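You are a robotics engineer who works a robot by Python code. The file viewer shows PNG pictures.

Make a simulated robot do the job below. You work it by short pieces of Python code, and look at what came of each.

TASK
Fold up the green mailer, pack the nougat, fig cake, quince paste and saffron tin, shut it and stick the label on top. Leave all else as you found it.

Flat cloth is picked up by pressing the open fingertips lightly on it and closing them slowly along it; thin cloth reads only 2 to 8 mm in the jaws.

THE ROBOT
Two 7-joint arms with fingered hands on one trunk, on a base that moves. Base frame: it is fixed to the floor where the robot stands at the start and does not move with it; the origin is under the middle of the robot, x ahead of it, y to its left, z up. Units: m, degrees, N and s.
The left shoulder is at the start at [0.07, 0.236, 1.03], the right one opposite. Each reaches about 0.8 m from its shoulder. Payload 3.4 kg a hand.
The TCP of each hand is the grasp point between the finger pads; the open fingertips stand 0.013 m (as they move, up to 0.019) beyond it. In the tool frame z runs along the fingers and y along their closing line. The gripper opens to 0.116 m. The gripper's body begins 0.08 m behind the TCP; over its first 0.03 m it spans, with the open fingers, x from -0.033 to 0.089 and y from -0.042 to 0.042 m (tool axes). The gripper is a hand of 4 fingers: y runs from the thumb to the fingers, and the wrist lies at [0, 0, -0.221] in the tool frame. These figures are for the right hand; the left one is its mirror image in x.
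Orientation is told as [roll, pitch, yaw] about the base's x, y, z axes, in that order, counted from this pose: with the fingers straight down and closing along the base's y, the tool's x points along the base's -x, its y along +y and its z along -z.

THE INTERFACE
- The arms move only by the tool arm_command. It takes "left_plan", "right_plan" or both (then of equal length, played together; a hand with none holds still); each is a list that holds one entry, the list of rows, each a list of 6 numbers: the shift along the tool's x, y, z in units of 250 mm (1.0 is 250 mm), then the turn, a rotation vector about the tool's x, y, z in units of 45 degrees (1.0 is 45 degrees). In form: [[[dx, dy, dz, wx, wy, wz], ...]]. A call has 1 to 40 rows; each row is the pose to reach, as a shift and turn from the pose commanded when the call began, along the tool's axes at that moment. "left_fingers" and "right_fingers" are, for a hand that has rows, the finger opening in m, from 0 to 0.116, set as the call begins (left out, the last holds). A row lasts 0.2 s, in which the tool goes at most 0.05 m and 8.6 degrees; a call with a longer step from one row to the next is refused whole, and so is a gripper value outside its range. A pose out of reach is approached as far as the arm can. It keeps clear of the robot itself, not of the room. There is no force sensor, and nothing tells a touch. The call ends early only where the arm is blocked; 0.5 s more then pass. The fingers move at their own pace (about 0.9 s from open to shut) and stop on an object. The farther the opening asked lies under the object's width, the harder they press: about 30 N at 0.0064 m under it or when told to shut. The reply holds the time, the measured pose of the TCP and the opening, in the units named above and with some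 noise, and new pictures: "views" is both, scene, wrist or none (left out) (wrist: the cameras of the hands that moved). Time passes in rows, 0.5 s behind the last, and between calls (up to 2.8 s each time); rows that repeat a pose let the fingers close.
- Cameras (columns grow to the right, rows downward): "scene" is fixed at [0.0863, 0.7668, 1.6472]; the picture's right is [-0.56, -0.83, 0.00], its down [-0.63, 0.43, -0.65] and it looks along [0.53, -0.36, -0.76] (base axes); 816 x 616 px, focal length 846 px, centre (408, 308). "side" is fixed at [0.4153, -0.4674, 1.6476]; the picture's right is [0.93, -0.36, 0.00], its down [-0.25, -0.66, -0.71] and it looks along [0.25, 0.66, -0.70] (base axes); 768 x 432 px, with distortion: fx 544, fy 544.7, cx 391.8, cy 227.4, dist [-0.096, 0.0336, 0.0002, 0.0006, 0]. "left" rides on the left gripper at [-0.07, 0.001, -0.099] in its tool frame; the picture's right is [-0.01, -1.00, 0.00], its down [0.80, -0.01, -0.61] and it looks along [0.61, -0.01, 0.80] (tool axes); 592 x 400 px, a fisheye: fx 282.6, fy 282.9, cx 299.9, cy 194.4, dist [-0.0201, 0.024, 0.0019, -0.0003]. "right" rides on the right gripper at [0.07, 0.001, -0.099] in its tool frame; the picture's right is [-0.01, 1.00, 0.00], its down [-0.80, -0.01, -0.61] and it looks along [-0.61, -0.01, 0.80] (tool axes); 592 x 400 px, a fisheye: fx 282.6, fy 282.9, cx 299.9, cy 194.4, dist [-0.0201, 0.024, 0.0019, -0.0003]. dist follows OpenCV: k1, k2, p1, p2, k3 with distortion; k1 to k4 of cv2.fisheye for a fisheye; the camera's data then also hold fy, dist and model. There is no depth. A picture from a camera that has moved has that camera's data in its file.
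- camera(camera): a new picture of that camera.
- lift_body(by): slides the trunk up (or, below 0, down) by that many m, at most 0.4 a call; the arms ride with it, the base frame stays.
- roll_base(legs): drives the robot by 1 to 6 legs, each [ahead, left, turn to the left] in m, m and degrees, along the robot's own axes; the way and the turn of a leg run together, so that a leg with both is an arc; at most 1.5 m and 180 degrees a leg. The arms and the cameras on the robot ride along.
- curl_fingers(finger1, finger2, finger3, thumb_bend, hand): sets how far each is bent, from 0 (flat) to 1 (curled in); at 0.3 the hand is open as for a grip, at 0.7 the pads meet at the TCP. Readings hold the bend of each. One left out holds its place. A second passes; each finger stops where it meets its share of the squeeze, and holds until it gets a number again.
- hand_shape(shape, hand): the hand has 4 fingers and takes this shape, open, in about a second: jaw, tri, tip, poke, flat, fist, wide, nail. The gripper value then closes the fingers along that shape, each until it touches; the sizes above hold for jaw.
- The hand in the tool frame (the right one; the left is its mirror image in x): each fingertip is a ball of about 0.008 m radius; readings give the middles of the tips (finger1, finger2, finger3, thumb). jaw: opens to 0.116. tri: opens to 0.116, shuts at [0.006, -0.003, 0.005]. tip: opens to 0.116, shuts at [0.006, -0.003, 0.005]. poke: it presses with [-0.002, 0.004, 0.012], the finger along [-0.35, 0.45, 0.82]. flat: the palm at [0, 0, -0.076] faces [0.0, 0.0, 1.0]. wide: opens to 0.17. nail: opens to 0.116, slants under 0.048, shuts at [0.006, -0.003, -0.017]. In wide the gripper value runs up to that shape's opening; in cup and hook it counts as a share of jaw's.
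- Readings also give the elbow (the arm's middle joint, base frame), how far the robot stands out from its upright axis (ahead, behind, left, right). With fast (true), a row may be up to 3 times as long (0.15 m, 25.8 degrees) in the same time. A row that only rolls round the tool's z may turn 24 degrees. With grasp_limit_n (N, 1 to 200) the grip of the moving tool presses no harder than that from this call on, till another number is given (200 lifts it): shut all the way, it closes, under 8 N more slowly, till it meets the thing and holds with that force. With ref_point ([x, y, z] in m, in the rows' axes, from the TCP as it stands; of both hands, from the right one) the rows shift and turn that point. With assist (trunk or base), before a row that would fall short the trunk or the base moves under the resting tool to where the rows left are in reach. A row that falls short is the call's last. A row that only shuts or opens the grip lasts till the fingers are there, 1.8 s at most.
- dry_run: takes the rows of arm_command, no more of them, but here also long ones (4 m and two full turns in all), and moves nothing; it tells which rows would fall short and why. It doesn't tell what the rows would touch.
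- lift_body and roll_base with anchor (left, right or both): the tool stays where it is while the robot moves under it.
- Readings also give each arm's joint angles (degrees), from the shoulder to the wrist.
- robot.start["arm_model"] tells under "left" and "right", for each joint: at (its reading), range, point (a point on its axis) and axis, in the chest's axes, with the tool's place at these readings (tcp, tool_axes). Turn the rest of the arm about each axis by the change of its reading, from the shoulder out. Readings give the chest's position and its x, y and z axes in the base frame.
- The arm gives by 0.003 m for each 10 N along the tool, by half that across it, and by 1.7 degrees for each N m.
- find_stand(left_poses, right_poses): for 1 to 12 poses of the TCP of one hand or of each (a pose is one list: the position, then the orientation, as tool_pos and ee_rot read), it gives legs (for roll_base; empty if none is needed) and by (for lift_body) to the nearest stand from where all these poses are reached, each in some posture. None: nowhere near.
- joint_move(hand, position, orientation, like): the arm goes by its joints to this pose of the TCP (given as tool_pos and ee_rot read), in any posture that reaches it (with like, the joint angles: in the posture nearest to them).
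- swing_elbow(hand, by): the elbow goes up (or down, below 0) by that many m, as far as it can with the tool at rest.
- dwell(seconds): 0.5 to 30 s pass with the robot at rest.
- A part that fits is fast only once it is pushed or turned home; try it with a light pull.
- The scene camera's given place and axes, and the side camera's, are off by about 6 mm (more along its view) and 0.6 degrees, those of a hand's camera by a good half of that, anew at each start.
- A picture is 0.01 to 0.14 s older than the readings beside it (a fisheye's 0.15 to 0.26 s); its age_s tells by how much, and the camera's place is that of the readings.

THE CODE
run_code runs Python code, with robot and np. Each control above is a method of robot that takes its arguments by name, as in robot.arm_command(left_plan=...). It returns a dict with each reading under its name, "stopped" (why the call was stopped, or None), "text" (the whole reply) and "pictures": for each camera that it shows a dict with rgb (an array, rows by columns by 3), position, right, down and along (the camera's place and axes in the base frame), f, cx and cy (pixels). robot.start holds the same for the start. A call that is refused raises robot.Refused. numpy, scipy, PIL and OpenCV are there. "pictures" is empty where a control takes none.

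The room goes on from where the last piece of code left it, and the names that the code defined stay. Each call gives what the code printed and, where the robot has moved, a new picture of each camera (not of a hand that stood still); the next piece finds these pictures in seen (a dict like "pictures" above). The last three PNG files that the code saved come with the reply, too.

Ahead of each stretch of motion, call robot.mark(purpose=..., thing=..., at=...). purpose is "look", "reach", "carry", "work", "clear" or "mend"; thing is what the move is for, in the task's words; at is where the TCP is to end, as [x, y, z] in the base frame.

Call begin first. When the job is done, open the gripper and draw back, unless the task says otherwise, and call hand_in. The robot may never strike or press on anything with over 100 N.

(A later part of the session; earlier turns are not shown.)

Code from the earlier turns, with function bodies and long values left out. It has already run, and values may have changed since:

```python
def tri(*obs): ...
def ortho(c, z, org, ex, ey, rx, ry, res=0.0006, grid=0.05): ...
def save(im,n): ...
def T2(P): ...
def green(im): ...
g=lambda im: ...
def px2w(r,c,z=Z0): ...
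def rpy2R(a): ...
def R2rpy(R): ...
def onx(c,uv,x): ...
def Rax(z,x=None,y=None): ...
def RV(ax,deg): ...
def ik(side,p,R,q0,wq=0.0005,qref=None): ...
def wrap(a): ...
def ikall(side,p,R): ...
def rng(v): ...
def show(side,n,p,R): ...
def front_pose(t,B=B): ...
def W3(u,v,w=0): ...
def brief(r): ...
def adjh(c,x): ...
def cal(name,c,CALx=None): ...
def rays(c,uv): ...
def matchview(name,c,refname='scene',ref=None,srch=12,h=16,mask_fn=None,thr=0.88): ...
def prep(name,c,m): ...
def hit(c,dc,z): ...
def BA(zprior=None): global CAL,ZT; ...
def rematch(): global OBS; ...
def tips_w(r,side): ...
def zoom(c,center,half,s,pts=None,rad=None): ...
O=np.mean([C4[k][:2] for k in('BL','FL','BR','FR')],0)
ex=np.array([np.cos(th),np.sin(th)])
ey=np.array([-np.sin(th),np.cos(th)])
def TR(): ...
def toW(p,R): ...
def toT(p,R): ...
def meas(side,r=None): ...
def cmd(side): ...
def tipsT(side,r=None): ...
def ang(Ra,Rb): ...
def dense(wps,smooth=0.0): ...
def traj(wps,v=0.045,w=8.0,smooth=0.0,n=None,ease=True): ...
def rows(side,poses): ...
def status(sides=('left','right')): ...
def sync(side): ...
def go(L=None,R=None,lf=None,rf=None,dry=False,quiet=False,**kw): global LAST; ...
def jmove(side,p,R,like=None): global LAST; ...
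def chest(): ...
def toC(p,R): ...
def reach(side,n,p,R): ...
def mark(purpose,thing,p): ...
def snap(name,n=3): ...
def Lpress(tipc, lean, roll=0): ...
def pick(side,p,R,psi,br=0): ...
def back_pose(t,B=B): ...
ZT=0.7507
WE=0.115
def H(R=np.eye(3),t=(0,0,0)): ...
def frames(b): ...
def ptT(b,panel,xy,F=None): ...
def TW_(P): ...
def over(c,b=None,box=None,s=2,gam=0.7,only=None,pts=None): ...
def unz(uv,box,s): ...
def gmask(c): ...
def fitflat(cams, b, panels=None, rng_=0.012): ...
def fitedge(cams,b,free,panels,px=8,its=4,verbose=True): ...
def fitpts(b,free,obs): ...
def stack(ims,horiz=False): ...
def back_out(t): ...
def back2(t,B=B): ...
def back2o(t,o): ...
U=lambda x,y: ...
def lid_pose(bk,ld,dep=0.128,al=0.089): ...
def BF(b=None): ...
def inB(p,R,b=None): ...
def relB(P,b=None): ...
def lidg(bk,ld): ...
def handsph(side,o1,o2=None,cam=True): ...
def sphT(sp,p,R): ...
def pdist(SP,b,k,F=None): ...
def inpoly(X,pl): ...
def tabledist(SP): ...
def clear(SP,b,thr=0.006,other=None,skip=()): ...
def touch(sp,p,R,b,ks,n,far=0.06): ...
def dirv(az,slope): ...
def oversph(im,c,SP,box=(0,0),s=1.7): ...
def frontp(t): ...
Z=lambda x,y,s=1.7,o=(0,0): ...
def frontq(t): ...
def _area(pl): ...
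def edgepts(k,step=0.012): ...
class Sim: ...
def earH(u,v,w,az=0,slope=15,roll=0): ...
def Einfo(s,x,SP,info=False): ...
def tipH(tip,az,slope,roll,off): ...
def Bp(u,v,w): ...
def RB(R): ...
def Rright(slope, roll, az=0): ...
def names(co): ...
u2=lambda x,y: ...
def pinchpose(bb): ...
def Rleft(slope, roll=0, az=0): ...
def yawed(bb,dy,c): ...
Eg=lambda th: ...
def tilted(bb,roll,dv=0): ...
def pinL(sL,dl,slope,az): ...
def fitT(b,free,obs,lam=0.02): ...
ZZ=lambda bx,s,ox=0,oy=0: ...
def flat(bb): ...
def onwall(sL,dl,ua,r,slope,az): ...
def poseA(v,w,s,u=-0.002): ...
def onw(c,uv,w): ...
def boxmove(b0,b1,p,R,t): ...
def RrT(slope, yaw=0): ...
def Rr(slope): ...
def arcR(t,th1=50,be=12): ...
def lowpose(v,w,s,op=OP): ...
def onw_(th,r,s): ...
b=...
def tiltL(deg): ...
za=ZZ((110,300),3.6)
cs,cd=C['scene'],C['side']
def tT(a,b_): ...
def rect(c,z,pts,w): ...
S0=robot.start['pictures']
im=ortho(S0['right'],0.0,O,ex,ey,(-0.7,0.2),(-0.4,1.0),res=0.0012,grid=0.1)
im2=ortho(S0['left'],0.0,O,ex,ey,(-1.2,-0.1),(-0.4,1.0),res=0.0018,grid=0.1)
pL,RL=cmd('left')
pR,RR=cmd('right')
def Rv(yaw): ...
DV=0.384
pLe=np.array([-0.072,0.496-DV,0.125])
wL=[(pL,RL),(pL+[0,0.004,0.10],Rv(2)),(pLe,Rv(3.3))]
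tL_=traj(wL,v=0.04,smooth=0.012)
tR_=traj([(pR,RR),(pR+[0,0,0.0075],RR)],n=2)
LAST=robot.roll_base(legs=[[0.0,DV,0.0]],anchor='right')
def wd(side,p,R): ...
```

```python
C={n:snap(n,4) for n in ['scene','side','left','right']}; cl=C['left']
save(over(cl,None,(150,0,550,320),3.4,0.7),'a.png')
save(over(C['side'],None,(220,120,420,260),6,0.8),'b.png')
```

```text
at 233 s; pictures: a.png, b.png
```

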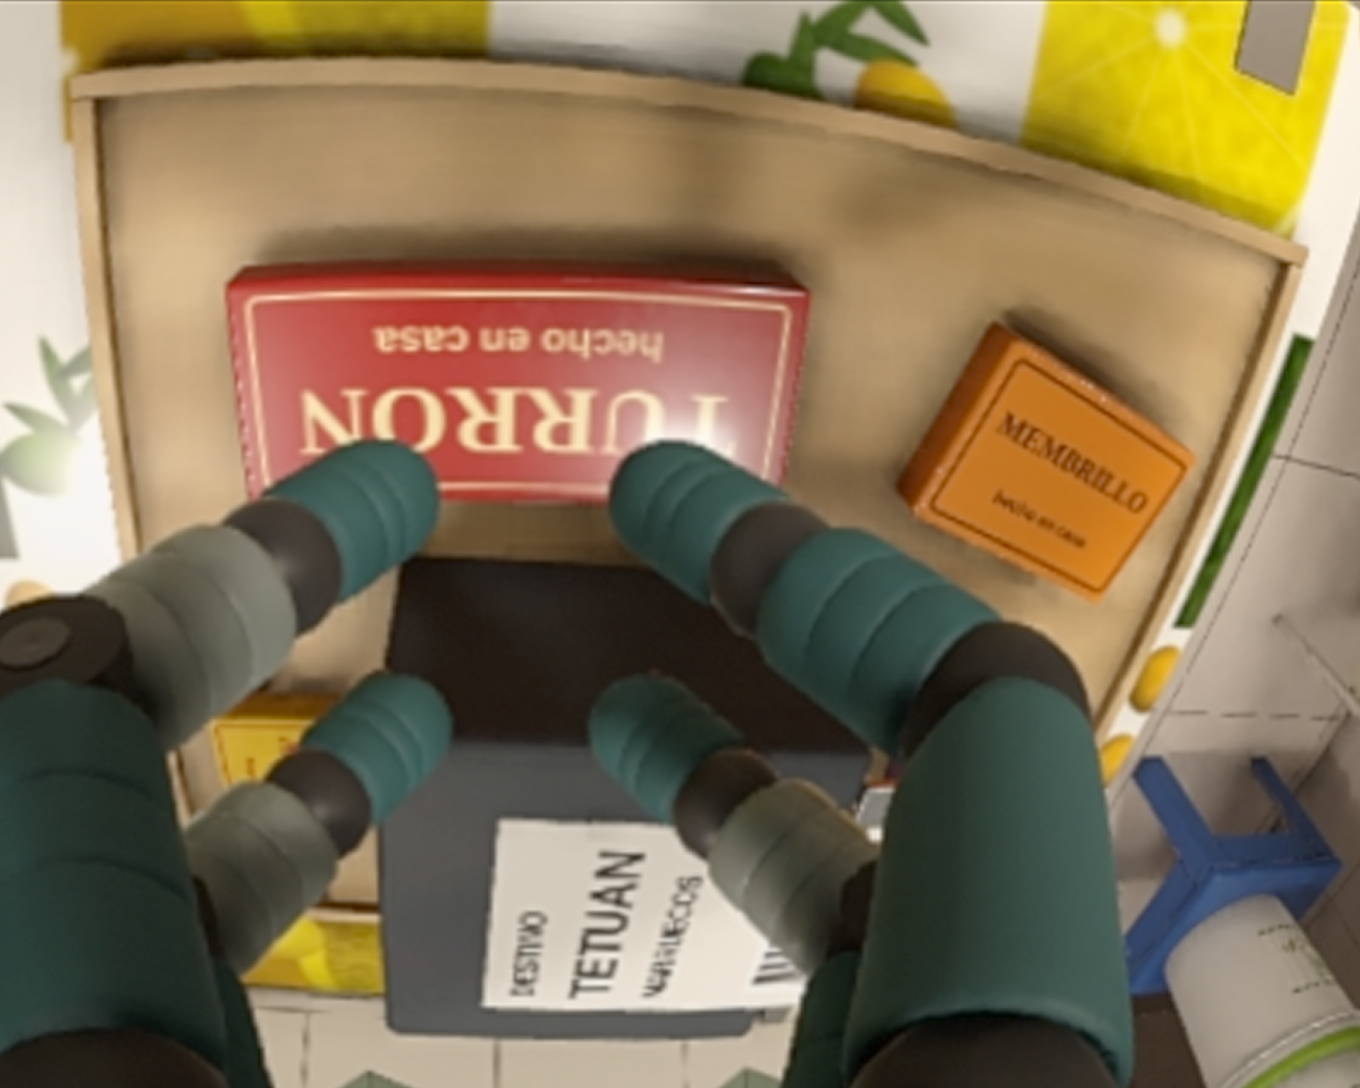

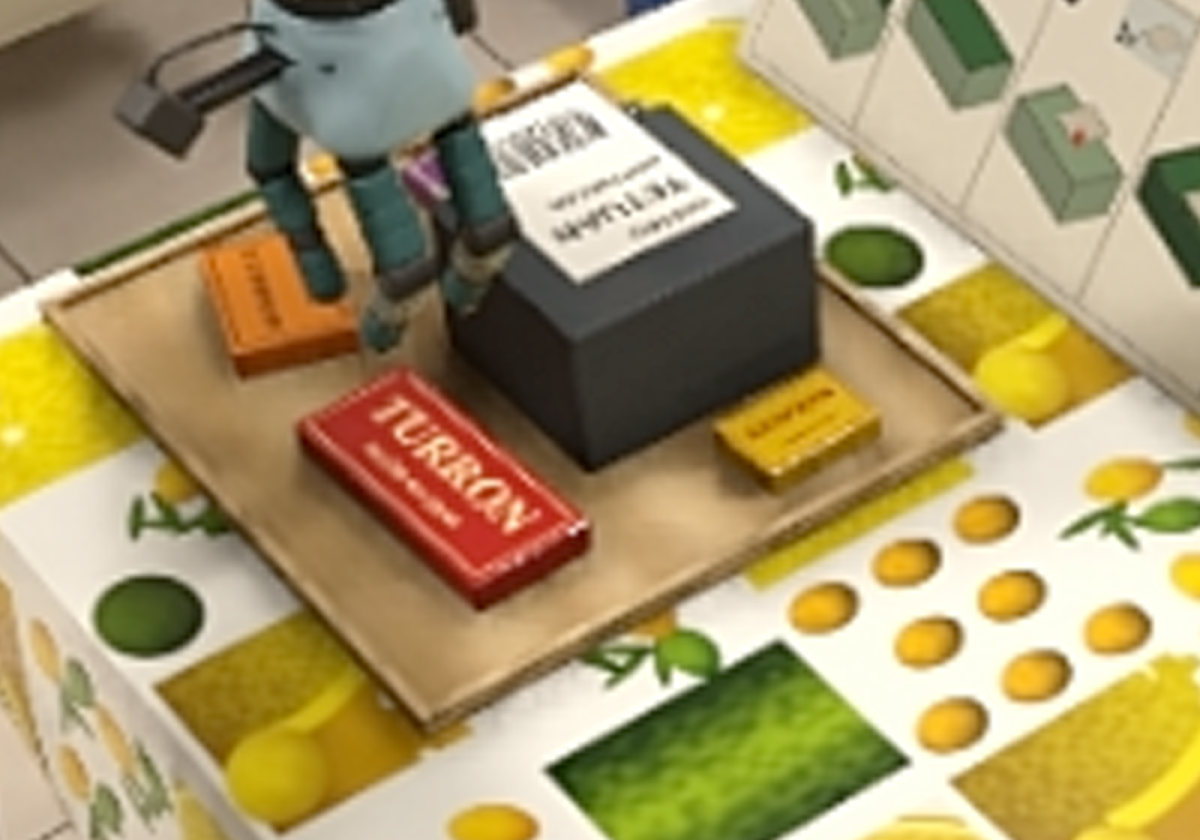

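```python
zl=ZZ((150,0),3.4); zd=ZZ((220,120),6); cd2=C['side']
def t3(*o):
    P,e=tri(*o); return (T2(P)-[0,0,ZT]).round(4),(e*1000).round(1)
print('tur--',t3((cl,zl(226,284)),(cs,za(1131,422)),(cd2,zd(478,583))),onw(cl,zl(226,284),0.021).round(4))
print('tur-+',t3((cl,zl(811,291)),(cs,za(903,706)),(cd2,zd(300,423))),onw(cl,zl(811,291),0.021).round(4))
print('tur-- bottom',t3((cl,zl(243,266)),(cs,za(1131,443)),(cd2,zd(478,610))))
print('m1',t3((cl,zl(917,513)),(cs,za(692,705))),onw(cl,zl(917,513),0.021).round(4))
print('m2',t3((cl,zl(1015,331)),(cs,za(781,838))),onw(cl,zl(1015,331),0.021).round(4))
print('m3',t3((cl,zl(1195,459)),(cs,za(568,969))),onw(cl,zl(1195,459),0.021).round(4))
print('m4',t3((cl,zl(1102,601)),(cs,za(481,833))),onw(cl,zl(1102,601),0.021).round(4))
print('labB',t3((cl,zl(498,821)),(cs,za(769,301))),onw(cl,zl(498,821),0.081).round(4))
print('labA',t3((cl,zl(481,1007)),(cs,za(599,187))),onw(cl,zl(481,1007),0.081).round(4))
print('disp bottom',t3((cl,zl(403,560)),(cs,za(882,408)),(cd2,zd(592,472))))
print('tray corner',t3((cl,zl(70,80)),(cs,za(1318,438))),onw(cl,zl(70,80),0.012).round(4),onw(cl,zl(95,97),0.012).round(4))
print('saff',t3((cl,zl(213,722)),(cs,za(879,207))),onw(cl,zl(213,722),0.019).round(4))
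```

```text
tur-- (array([-0.0864,  0.4312,  0.0222]), array([1.2, 0.4, 1.5])) [-0.0873  0.431   0.021 ]
tur-+ (array([-0.0927,  0.5588,  0.0213]), array([1.7, 0.6, 2.2])) [-0.0942  0.5597  0.021 ]
tur-- bottom (array([-0.0873,  0.4315,  0.0089]), array([1.1, 0.5, 0.6]))
m1 (array([-0.0415,  0.5998,  0.0228]), array([0.5, 0.5])) [-0.0412  0.6007  0.021 ]
m2 (array([-0.0922,  0.615 ,  0.019 ]), array([0.7, 0.7])) [-0.0934  0.6135  0.021 ]
m3 (array([-0.0694,  0.6855,  0.0206]), array([0.1, 0.1])) [-0.0694  0.6852  0.021 ]
m4 (array([-0.0198,  0.6712,  0.0223]), array([1., 1.])) [-0.0201  0.6721  0.021 ]
labB (array([0.0114, 0.4966, 0.0809]), array([0.4, 0.4])) [0.0108 0.4968 0.081 ]
labA (array([0.0876, 0.4964, 0.081 ]), array([0.1, 0.1])) [0.0876 0.4964 0.081 ]
disp bottom (array([-0.0086,  0.4707,  0.0074]), array([0.6, 1.1, 1.3]))
tray corner (array([-0.1354,  0.3904,  0.0074]), array([0.5, 0.5])) [-0.1354  0.393   0.012 ] [-0.1308  0.3989  0.012 ]
saff (array([0.0375, 0.416 , 0.0245]), array([0.6, 0.6])) [0.0419 0.4146 0.019 ]
at 233 s; pictures: none, as the robot has not moved
```

```python
pL,RL=cmd('left'); pR,RR=cmd('right')
pG=np.array([-0.0635,0.4958,0.019]); RG=Rv(3.2)
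b1=dict(b,u=-0.075,v=0.16,yaw=0.0)
tR_=traj([boxmove(b,b1,pR,RR,t)[:2] for t in np.linspace(0,1,4)],v=0.03)
tL_=traj([(pL,RL),(pG+[0,0,0.05],RG),(pG,RG)],n=len(tR_),smooth=0.01)
r=robot.dry_run(left_plan=[rows('left',tL_)],right_plan=[rows('right',tR_)]); print(r['text'][:100],len(tR_))
mark('reach','nougat',pG)
go(L=tL_,R=tR_,lf=0.147)
b=dict(b1); print(LAST['left_fingertips'],tipsT('left').round(4))
C={n:snap(n) for n in ['scene','side','left','right']}
save(over(C['side'],b,(300,130,560,380),3.5),'a.png')
```

```text
every row is in reach
left fingertips at the last pose, as now bent (base frame): [[0.529, 0.498, 0. 9
L at [-0.0624  0.4966  0.0187] err mm [ 1.1  0.8 -0.3] deg [ 0.2 -0.1  0.3] w 0.1469 q [53, 56, -71, 108, 67, -84, -37]
R at [-0.0737  0.0455  0.0413] err mm [ 0.5 -0.2  0. ] deg [0.  0.  0.3] w 0.0119 q [58, 55, -73, 111, 69, -87, -36]
[[-0.0189, 0.0812, -0.0052], [0.0197, 0.0811, -0.0049], [0.0193, -0.0811, -0.0052], [-0.0182, -0.0817, -0.0056]] [[-0.0763  0.4144  0.0236]
 [-0.0378  0.4168  0.0234]
 [-0.048   0.5787  0.0242]
 [-0.0855  0.577   0.0246]]
at 236 s; pictures: scene, right, left, side, a.png
```

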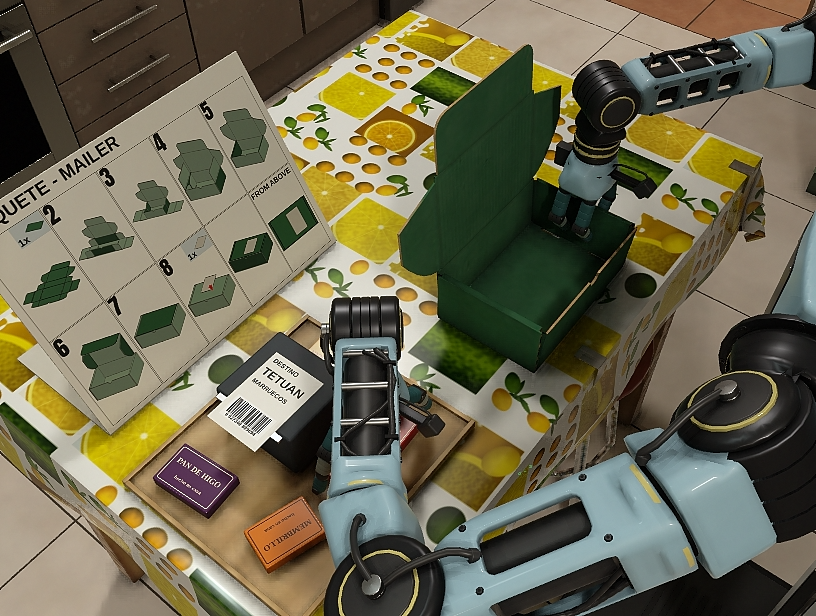

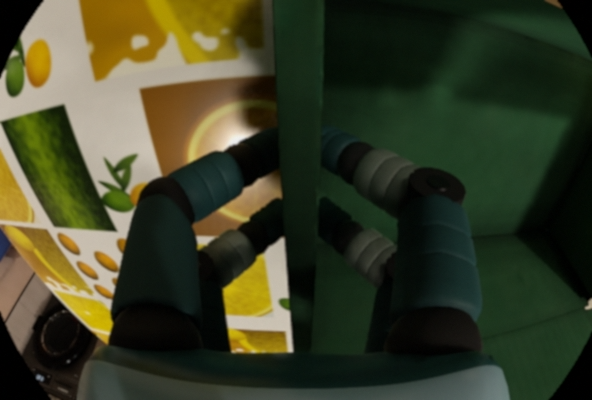

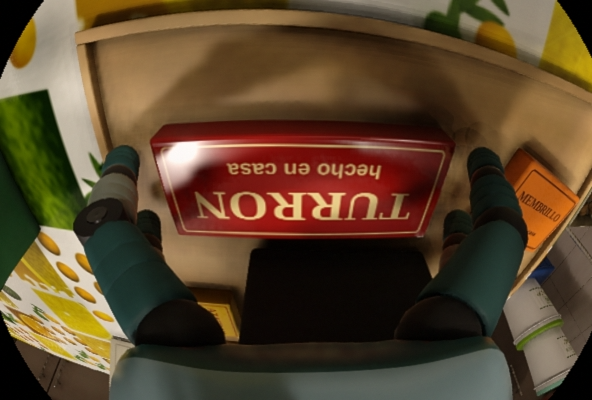

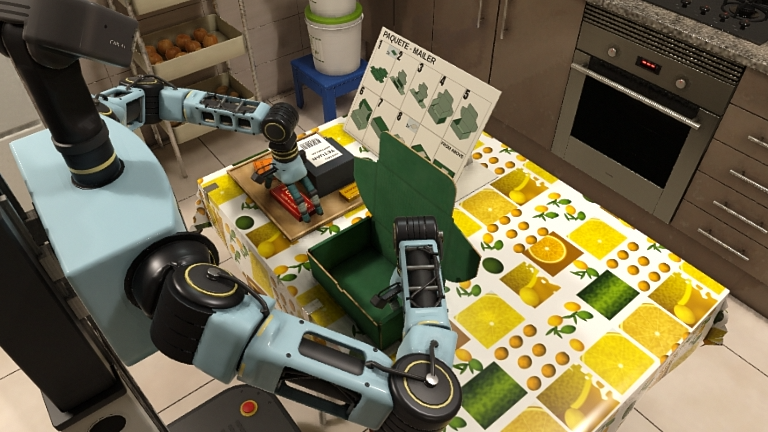

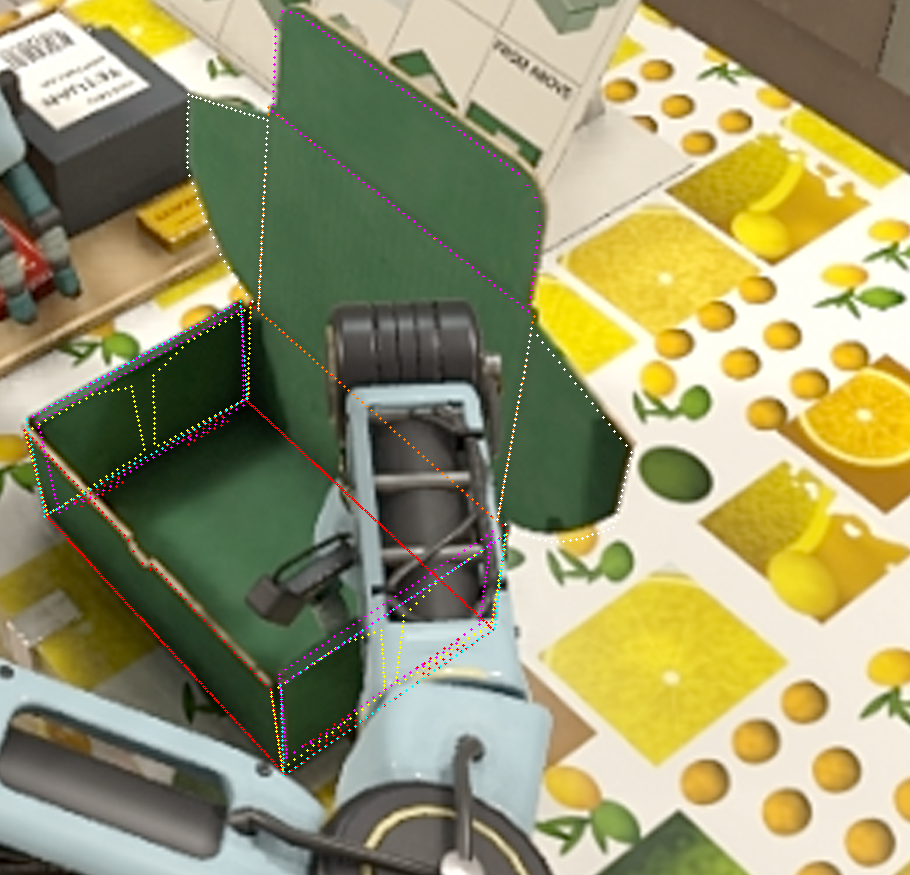

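```python
pL,RL=cmd('left'); pR,RR=cmd('right')
pG=pL+[-0.001,-0.0008,-0.0022]
go(L=[(pG,RL)]*3,R=[(pR,RR)]*3,lf=0.120,rf=0.05)
print(LAST['left_fingertips'],tipsT('left').round(4))
C={n:snap(n) for n in ['scene','side','left','right']}
save(over(C['scene'],None,(420,150,660,380),4,0.55),'a.png'); save(over(C['right'],None,None,2,0.55),'b.png')
```

```text
L at [-0.0639  0.4954  0.0187] err mm [0.6 0.4 1.9] deg [ 0.3 -0.1  0.2] w 0.1352 q [53, 56, -71, 108, 67, -84, -37]
R at [-0.074   0.0451  0.0411] err mm [ 0.2 -0.6 -0.2] deg [0.1 0.  0.3] w 0.0498 q [57, 55, -73, 111, 69, -87, -36]
[[-0.018, 0.0702, 0.0011], [0.0189, 0.0719, 0.0005], [0.0191, -0.0711, 0.0006], [-0.0185, -0.0714, -0.0003]] [[-0.0778  0.4243  0.0172]
 [-0.0408  0.4248  0.0179]
 [-0.049   0.5675  0.0185]
 [-0.0866  0.5656  0.0193]]
at 237 s; pictures: scene, right, left, side, a.png, b.png
```

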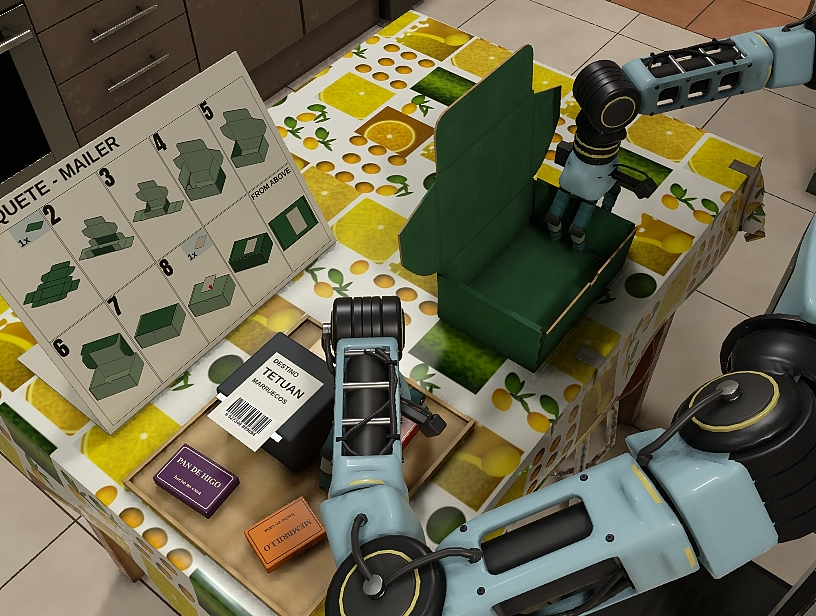

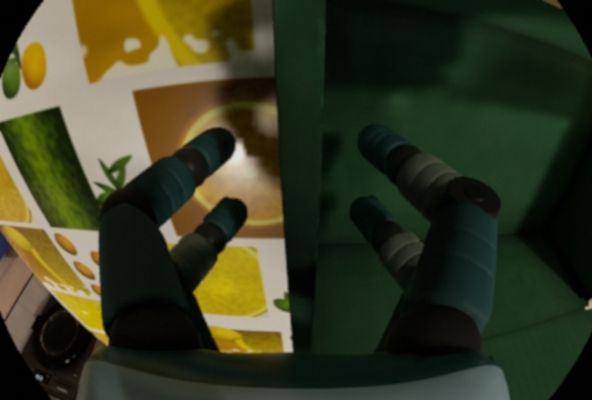

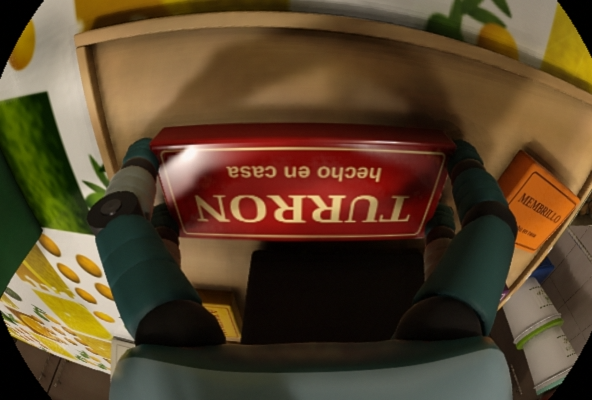

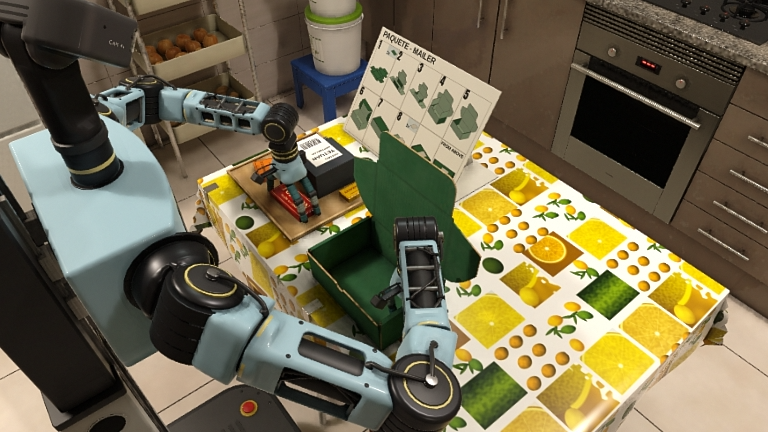

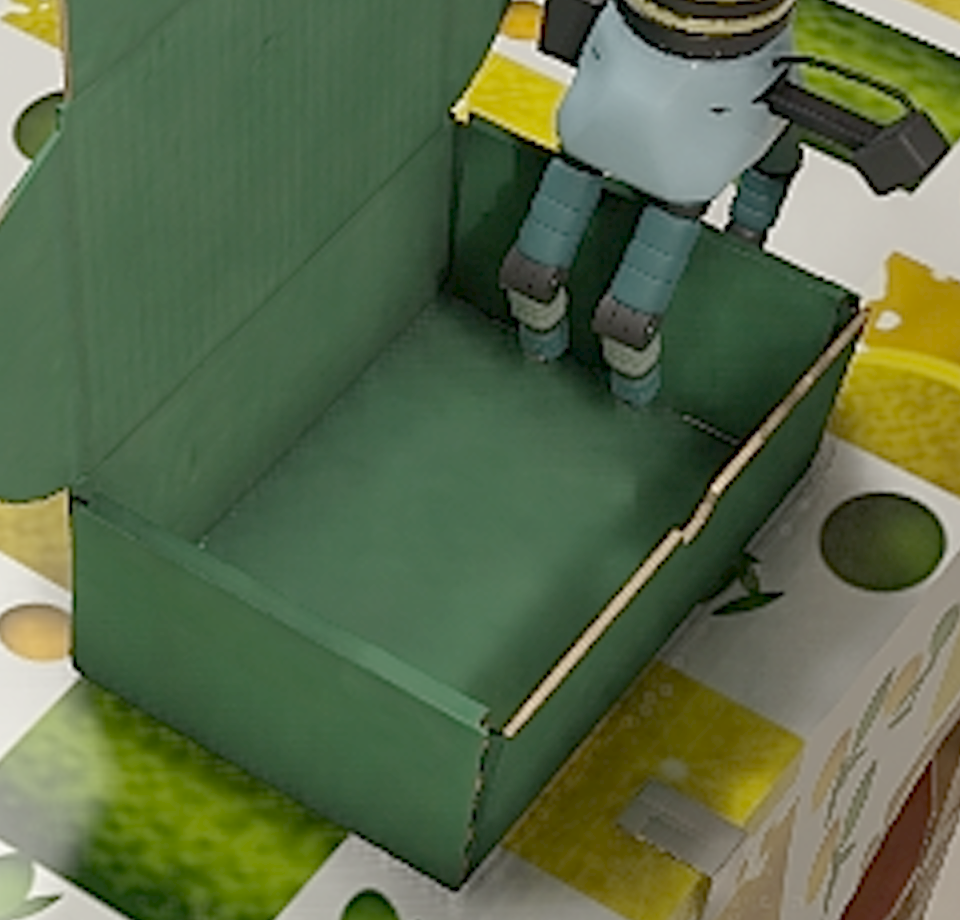

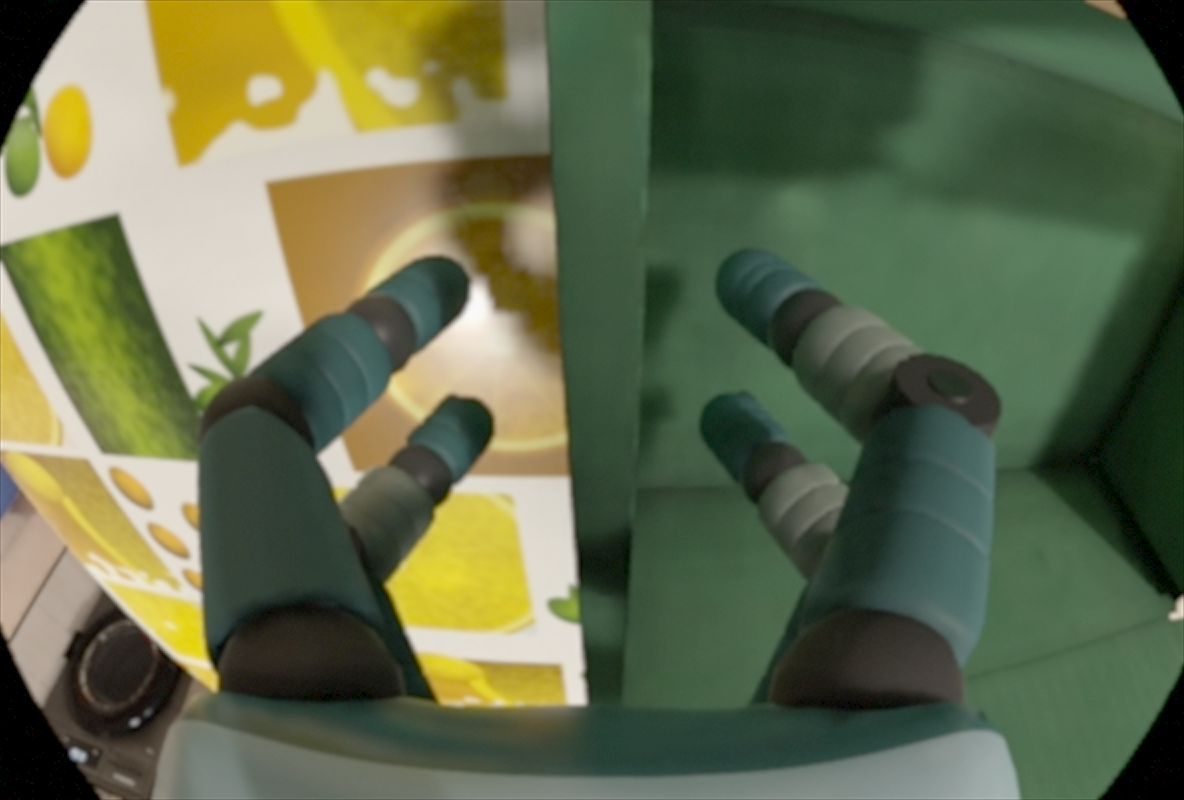

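```python
b.update(sL=90,sR=90,tR=90,iR=90)
b=fitedge([C['side'],C['scene']],b,['u','v','yaw','back','front','lid'],['tuck','wL','wR','front','sL','lid'],px=5)
BX=dict(b); eu=RB(np.eye(3))[:,0]; ev=RB(np.eye(3))[:,1]
save(over(C['scene'],b,(380,30,680,380),3,0.7),'a.png')
def tuckpose(bb,dv,x=0.045):
    F=frames(bb)['tuck']; return F[:3,:3]@np.array([x,dv,0])+F[:3,3],Rax(F[:3,1],x=F[:3,0])
pL,RL=cmd('left'); pR,RR=cmd('right')
pW,RW=tuckpose(b,-0.19)
wR=[(pR,RR),(pR+[0,-0.002,0.075],RR),(Bp(0.0,-0.21,0.2),Rright(45,-55)),(pW,RW)]
tR_=traj(wR,smooth=0.015)
pP=Bp(-0.033,0,0.0145); RP=RB(Rv(0))
wL=[(pL,RL),(pL+[-0.004,0,0.11],RL),(pP+[0,0,0.115],RP),(pP+[0,0,0.012],RP)]
tL_=traj(wL,v=0.038,smooth=0.012)+[(pP+[0,0,0.004],RP),(pP,RP)]
print(len(tL_),len(tR_))
for i in range(max(len(tL_),len(tR_))):
    p,R=tL_[min(i,len(tL_)-1)]; q,Q=tR_[min(i,len(tR_)-1)]; SR=sphT(handsph('right',0.05),q,Q)
    print(relB(p).round(3),clear(sphT(handsph('left',0.129),p,R),b,0.012,SR),'|',relB(q).round(3),clear(SR,b,0.015))
r=robot.dry_run(left_plan=[rows('left',tL_)]); print(r['text'][:60]); r=robot.dry_run(right_plan=[rows('right',tR_)]); print(r['text'][:300])
```

```text
{'u': -0.0705, 'v': 0.1618, 'yaw': 0.1, 'back': 88.3, 'front': 75.9, 'lid': -3.9} n 99 mad px 0.40
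18 19
[0.006 0.333 0.035] {} | [-0.004 -0.117  0.063] {}
[0.005 0.333 0.07 ] {} | [-0.004 -0.119  0.107] {}
[0.003 0.333 0.106] {} | [-0.003 -0.131  0.128] {}
[0.    0.312 0.127] {} | [-0.003 -0.144  0.14 ] {}
[-0.004  0.276  0.127] {} | [-0.002 -0.156  0.151] {}
[-0.007  0.241  0.128] {} | [-0.002 -0.169  0.163] {}
[-0.011  0.206  0.128] {} | [-0.001 -0.182  0.174] {}
[-0.015  0.17   0.128] {} | [-0.001 -0.195  0.186] {}
[-0.019  0.135  0.128] {} | [ 0.    -0.207  0.197] {}
[-0.022  0.099  0.129] {} | [ 0.008 -0.208  0.207] {}
[-0.026  0.064  0.129] {} | [ 0.019 -0.206  0.216] {}
[-0.03   0.029  0.129] {} | [ 0.029 -0.204  0.224] {}
[-0.033  0.001  0.115] {} | [ 0.04  -0.202  0.233] {}
[-0.033 -0.     0.08 ] {} | [ 0.05  -0.2    0.241] {}
[-0.033 -0.     0.044] {} | [ 0.06  -0.198  0.25 ] {}
[-0.033 -0.     0.026] {} | [ 0.071 -0.195  0.258] {}
[-0.033 -0.     0.019] {'base': (7.8, 0), 'table': (9.8, 0)} | [ 0.081 -0.193  0.267] {}
[-0.033 -0.     0.014] {'base': (3.8, 0), 'table': (5.8, 0)} | [ 0.091 -0.191  0.275] {}
[-0.033 -0.     0.014] {'base': (3.8, 0), 'table': (5.8, 0)} | [ 0.097 -0.19   0.28 ] {}
every row is in reach
left fingertips at the last pose, as n
every row is in reach
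right fingertips at the last pose, as now bent (base frame): [[0.817, 0.065, 1.047], [0.815, 0.063, 1.009], [0.753, 0.043, 1.013], [0.755, 0.044, 1.05]]
at 237 s; pictures: scene, side, a.png
```

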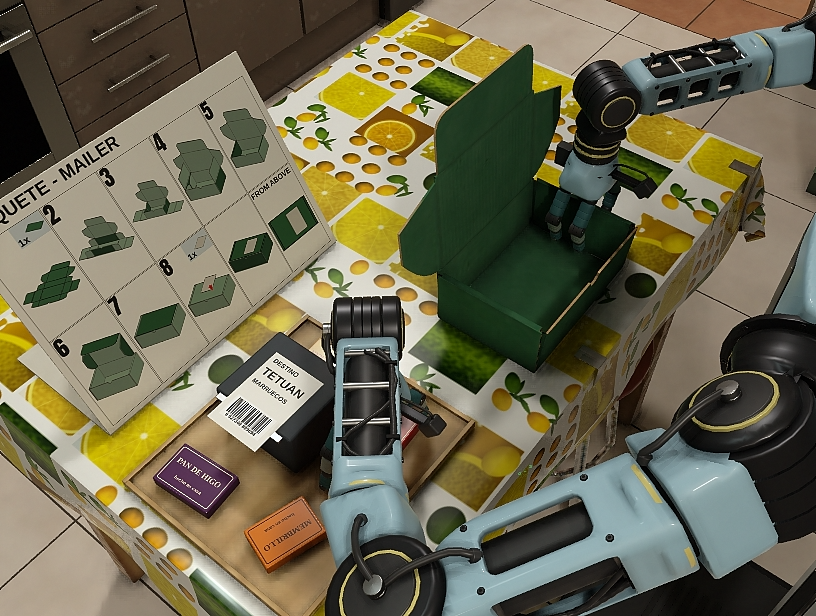

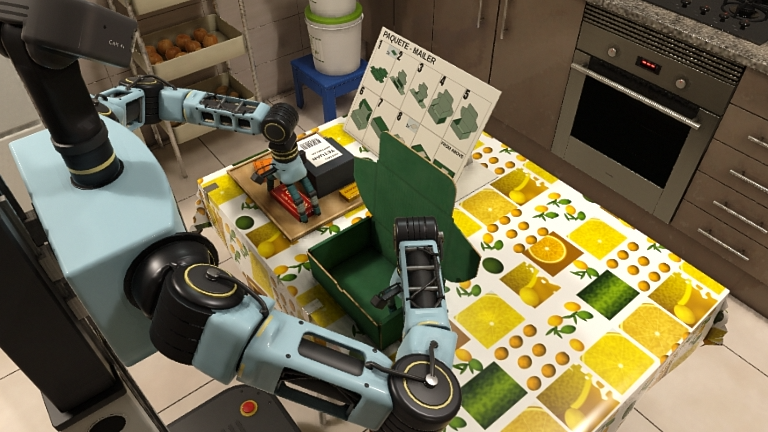

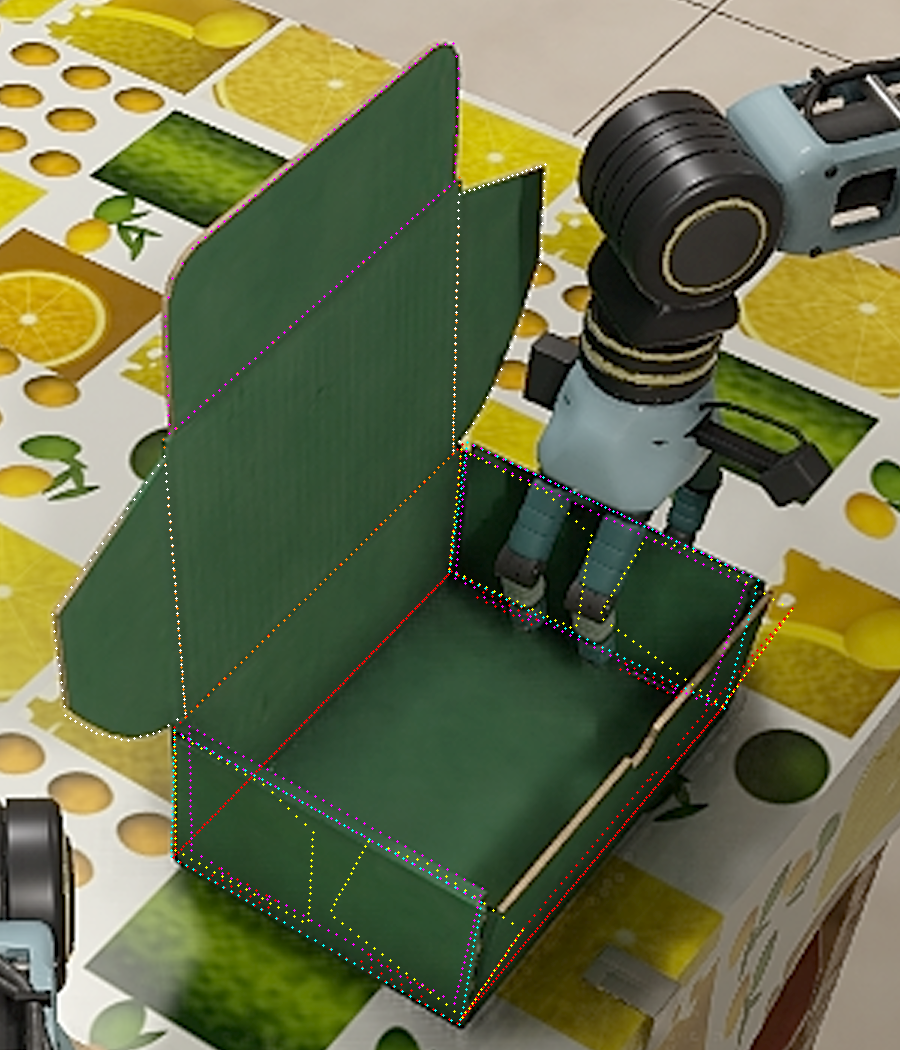

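```python
zq=ZZ((380,30),3)
b=fitT(dict(b,front=85),['front'],[(C['scene'],'front',(-0.083,WE),zq(500,908)),(C['scene'],'front',(-0.083,-WE),zq(770,593))])
pP=Bp(-0.033,0,0.0135)
tL_=tL_[:-1]+[(pP,RP)]
mark('carry','nougat',pP)
go(L=tL_,R=tR_)
print(LAST['left_fingertips'])
```

```text
{'front': 84.2} res [-0.4  0.9 -0.1  0. ]
L at [-0.104   0.1602  0.018 ] err mm [-0.5 -1.6  4.5] deg [ 0.2 -0.5 -0.2] w 0.1352 q [64, -2, -87, 78, 63, -88, -10]
R at [ 0.0259 -0.0272  0.278 ] err mm [-0.5  0.9 -1.6] deg [0.1 0.1 0.3] w 0.0498 q [56, 53, -46, 54, 155, -98, 4]
[[-0.018, 0.0702, 0.0011], [0.0194, 0.0709, 0.0011], [0.0191, -0.0711, 0.0006], [-0.0178, -0.0709, 0.0017]]
at 242 s; pictures: scene, right, left, side
```

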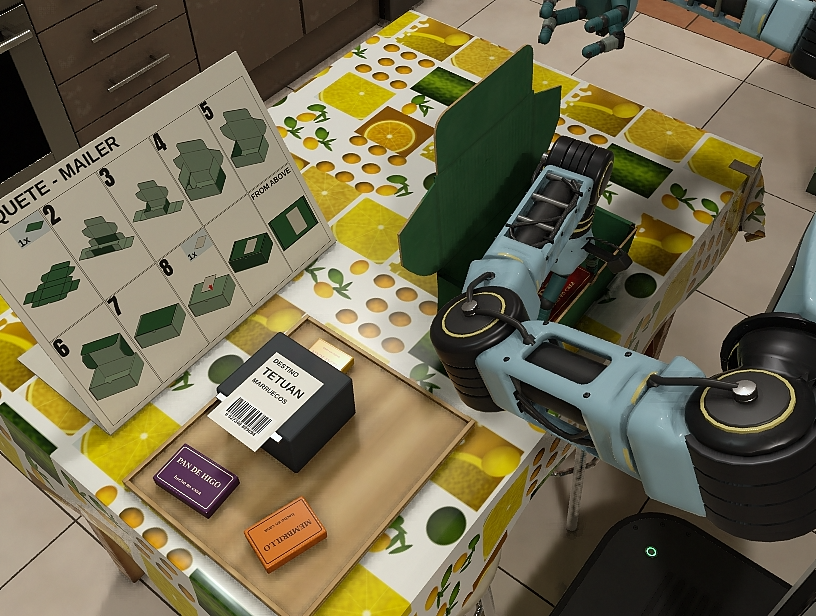

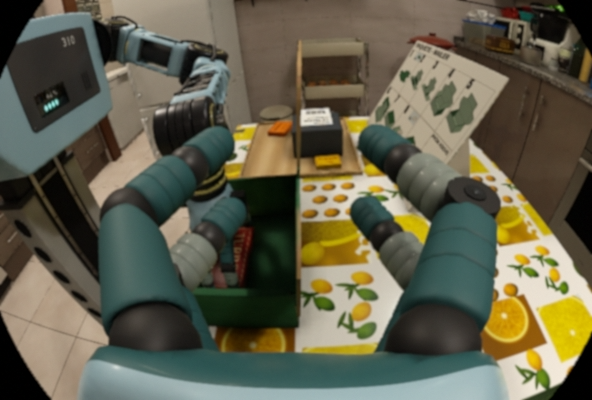

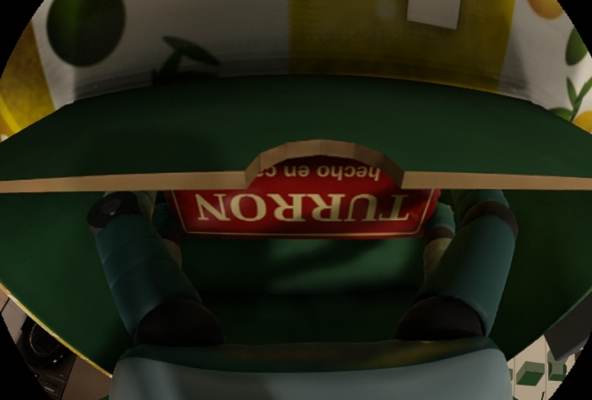

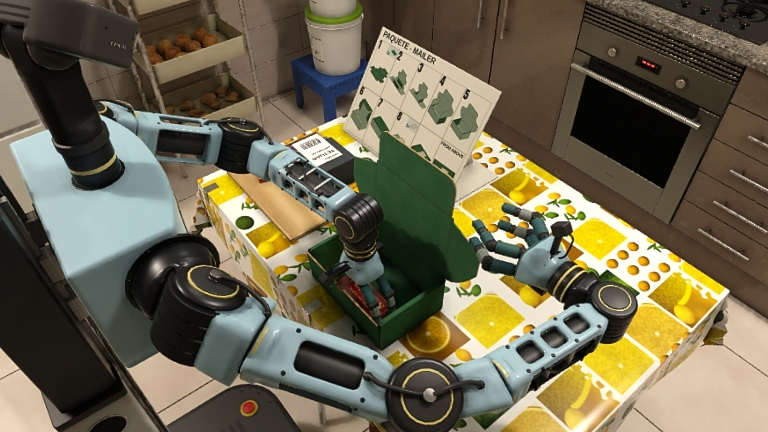

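```python
pL,RL=cmd('left')
pF=np.array([0.0727,0.657,0.105]); RF=Rv(-90+4.4)
wL=[(pL,RL),(pL+[0,0,0.11],RL),(np.array([-0.085,0.38,0.135]),Rv(-35)),(np.array([0.03,0.60,0.135]),Rv(-75)),(pF,RF)]
tL_=[(pL+[0,0,0.003],RL)]+traj(wL,v=0.042,smooth=0.018)
def boxdist(SP,lo,hi):
    d=np.maximum(np.maximum(np.array(lo)-SP[:,:3],SP[:,:3]-np.array(hi)),0); return (np.linalg.norm(d,axis=1)-SP[:,3]).min()
def env(SP): return dict(disp=round(boxdist(SP,(-0.009,0.470,0),(0.107,0.577,0.081))*1000),lab=round(boxdist(SP,(0.011,0.57,0.079),(0.088,0.611,0.082))*1000))
for p,R in tL_:
    SP=sphT(handsph('left',0.143),p,R); print(p.round(3),round(wd('left',p,R),3),clear(SP,b,0.012),env(SP))
r=robot.dry_run(left_plan=[rows('left',tL_)]); print(r['text'][:60])
if 'every row' in r['text']:
    mark('reach','fig cake',np.array([0.0727,0.657,0.02]))
    go(L=tL_,lf=0.143)
    C={n:snap(n) for n in ['scene','side','left','right']}
    save(over(C['left'],None,None,2.4,0.7),'a.png')
```

```text
[-0.104  0.162  0.016] 0.484 {'base': (10.5, 0)} {'disp': 233, 'lab': 339}
[-0.104  0.162  0.034] 0.479 {} {'disp': 233, 'lab': 337}
[-0.104  0.162  0.074] 0.47 {} {'disp': 233, 'lab': 334}
[-0.103  0.166  0.113] 0.462 {} {'disp': 231, 'lab': 332}
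[-0.1    0.203  0.126] 0.438 {} {'disp': 198, 'lab': 298}
[-0.097  0.243  0.128] 0.415 {} {'disp': 162, 'lab': 260}
[-0.093  0.282  0.13 ] 0.394 {} {'disp': 128, 'lab': 224}
[-0.09   0.322  0.132] 0.377 {} {'disp': 97, 'lab': 187}
[-0.086  0.362  0.134] 0.364 {} {'disp': 70, 'lab': 150}
[-0.074  0.401  0.135] 0.364 {} {'disp': 53, 'lab': 114}
[-0.056  0.436  0.135] 0.374 {} {'disp': 50, 'lab': 81}
[-0.037  0.472  0.135] 0.389 {} {'disp': 50, 'lab': 58}
[-0.018  0.507  0.135] 0.407 {} {'disp': 50, 'lab': 49}
[0.    0.543 0.135] 0.428 {} {'disp': 50, 'lab': 49}
[0.019 0.579 0.135] 0.452 {} {'disp': 51, 'lab': 50}
[0.039 0.612 0.128] 0.479 {} {'disp': 49, 'lab': 52}
[0.062 0.642 0.113] 0.51 {} {'disp': 43, 'lab': 36}
[0.073 0.657 0.105] 0.526 {} {'disp': 54, 'lab': 30}
every row is in reach
left fingertips at the last pose, as n
L at [0.0726 0.66   0.1038] err mm [-0.1  3.  -1.2] deg [-0.2  0.1 -0.1] w 0.1446 q [73, 50, -70, 62, 77, -90, -165]
R at [ 0.0272 -0.0263  0.2789] err mm [ 0.9  1.8 -0.7] deg [0.1 0.1 0.1] w 0.0498 q [55, 53, -46, 54, 155, -98, 4]
at 246 s; pictures: scene, left, side, a.png
```

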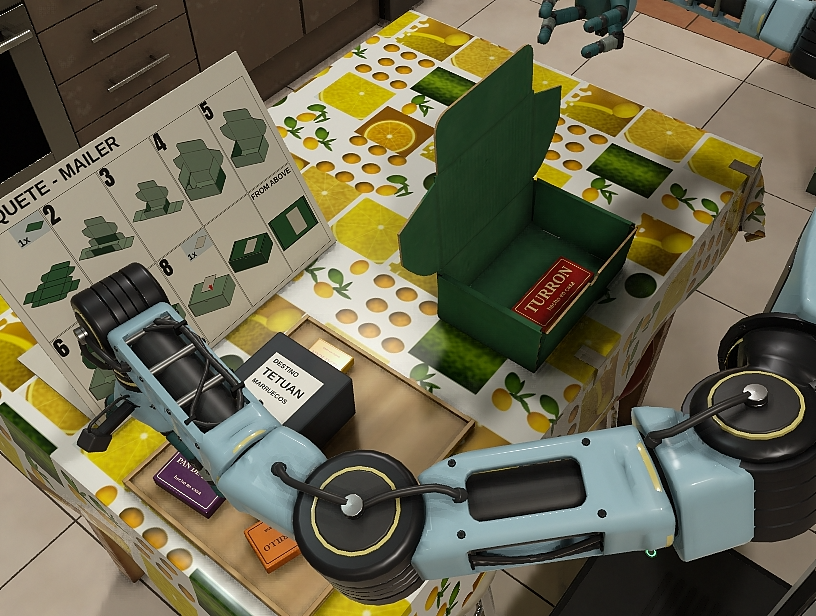

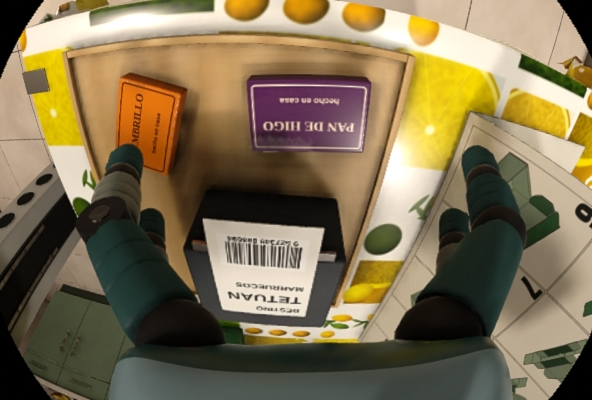

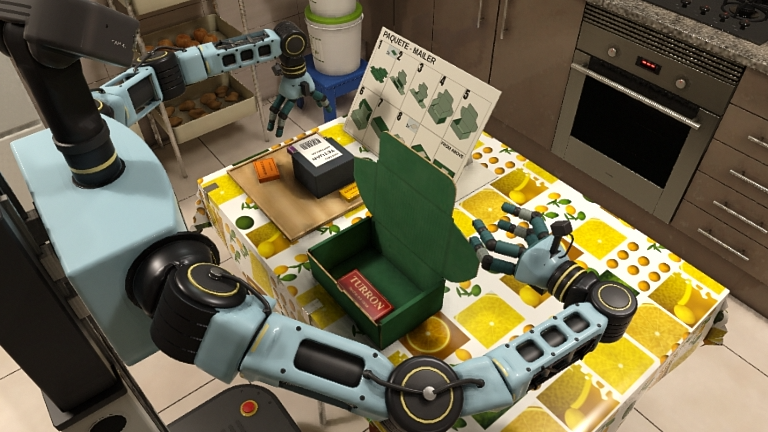

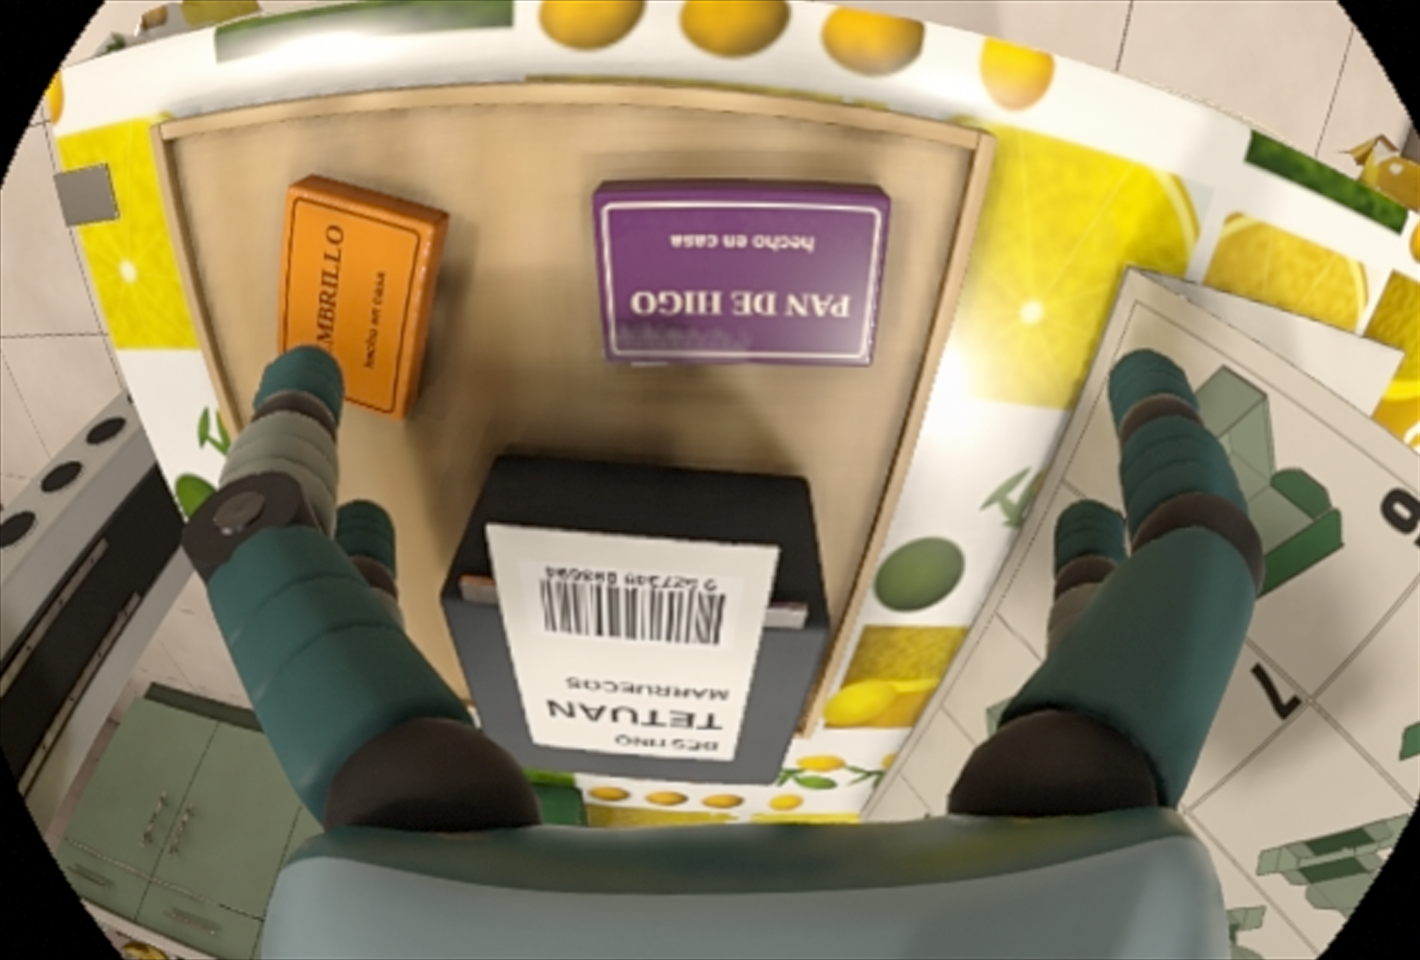

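```python
cl2=C['left']; z4=ZZ((0,0),2.4)
Pf=rect(cl2,z4,[(594,195),(891,199),(872,365),(608,363)],0.0205)
print('rim',[onw(cl2,z4(*p),0.011).round(4).tolist() for p in[(957,240),(975,240),(925,370),(941,370)]])
Pm=rect(cl2,z4,[(290,186),(436,226),(400,420),(279,382)],0.0205)
for n,a,l in [('C',(521,546),(487,524)),('D',(351,415),(779,547)),('A',(599,187),(734,760)),('B',(769,301),(535,745))]:
    print(n,t3((cl2,z4(*l)),(cs,za(*a))),onw(cl2,z4(*l),0.081).round(4))
```

```text
[[0.0339, 0.6843], [0.1157, 0.6904], [0.1199, 0.637], [0.038, 0.631]]
 centre [0.0769 0.6607 0.0205] sides 0.0821 0.0536 ang 4.2 -85.5
rim [[0.1415, 0.6786, 0.011], [0.1474, 0.6795, 0.011], [0.1415, 0.6321, 0.011], [0.1472, 0.6327, 0.011]]
[[-0.0633, 0.6906], [-0.0138, 0.6751], [-0.0373, 0.6052], [-0.086, 0.6194]]
 centre [-0.0501  0.6476  0.0205] sides 0.0513 0.0742 ang -16.8 -108.1
C (array([0.0127, 0.6105, 0.0764]), array([1.5, 1.5])) [0.0142 0.6167 0.081 ]
D (array([0.0909, 0.6078, 0.074 ]), array([0.8, 0.8])) [0.0888 0.6154 0.081 ]
A (array([0.0891, 0.4951, 0.0781]), array([0.3, 0.3])) [0.0883 0.501  0.081 ]
B (array([0.012 , 0.4959, 0.0787]), array([1., 1.])) [0.0125 0.5018 0.081 ]
at 246 s; pictures: none, as the robot has not moved
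```

```python
pL,RL=cmd('left')
pG=np.array([0.0722,0.6572,0.0200])
tL_=traj([(pL,RL),(pG,RF)],v=0.022)
print(env(sphT(handsph('left',0.095),pG,RF)),wd('left',pG,RF))
go(L=tL_,lf=0.096)
print(tipsT('left').round(4))
save(over(snap('left'),None,None,2,0.7),'a.png')
```

```text
{'disp': 47, 'lab': 14} 0.5384455474022676
L at [0.071  0.6572 0.0191] err mm [-1.2  0.  -0.9] deg [ 0.1  0.  -0.1] w 0.0914 q [66, 45, -73, 54, 77, -80, -168]
R at [ 0.0261 -0.0261  0.2801] err mm [-0.2  1.9  0.5] deg [0.1 0.1 0.3] w 0.0498 q [56, 53, -46, 54, 155, -98, 3]
[[0.0199 0.6724 0.0131]
 [0.0225 0.6344 0.0141]
 [0.1234 0.6426 0.0139]
 [0.122  0.6808 0.0142]]
at 248 s; pictures: scene, left, side, a.png
```

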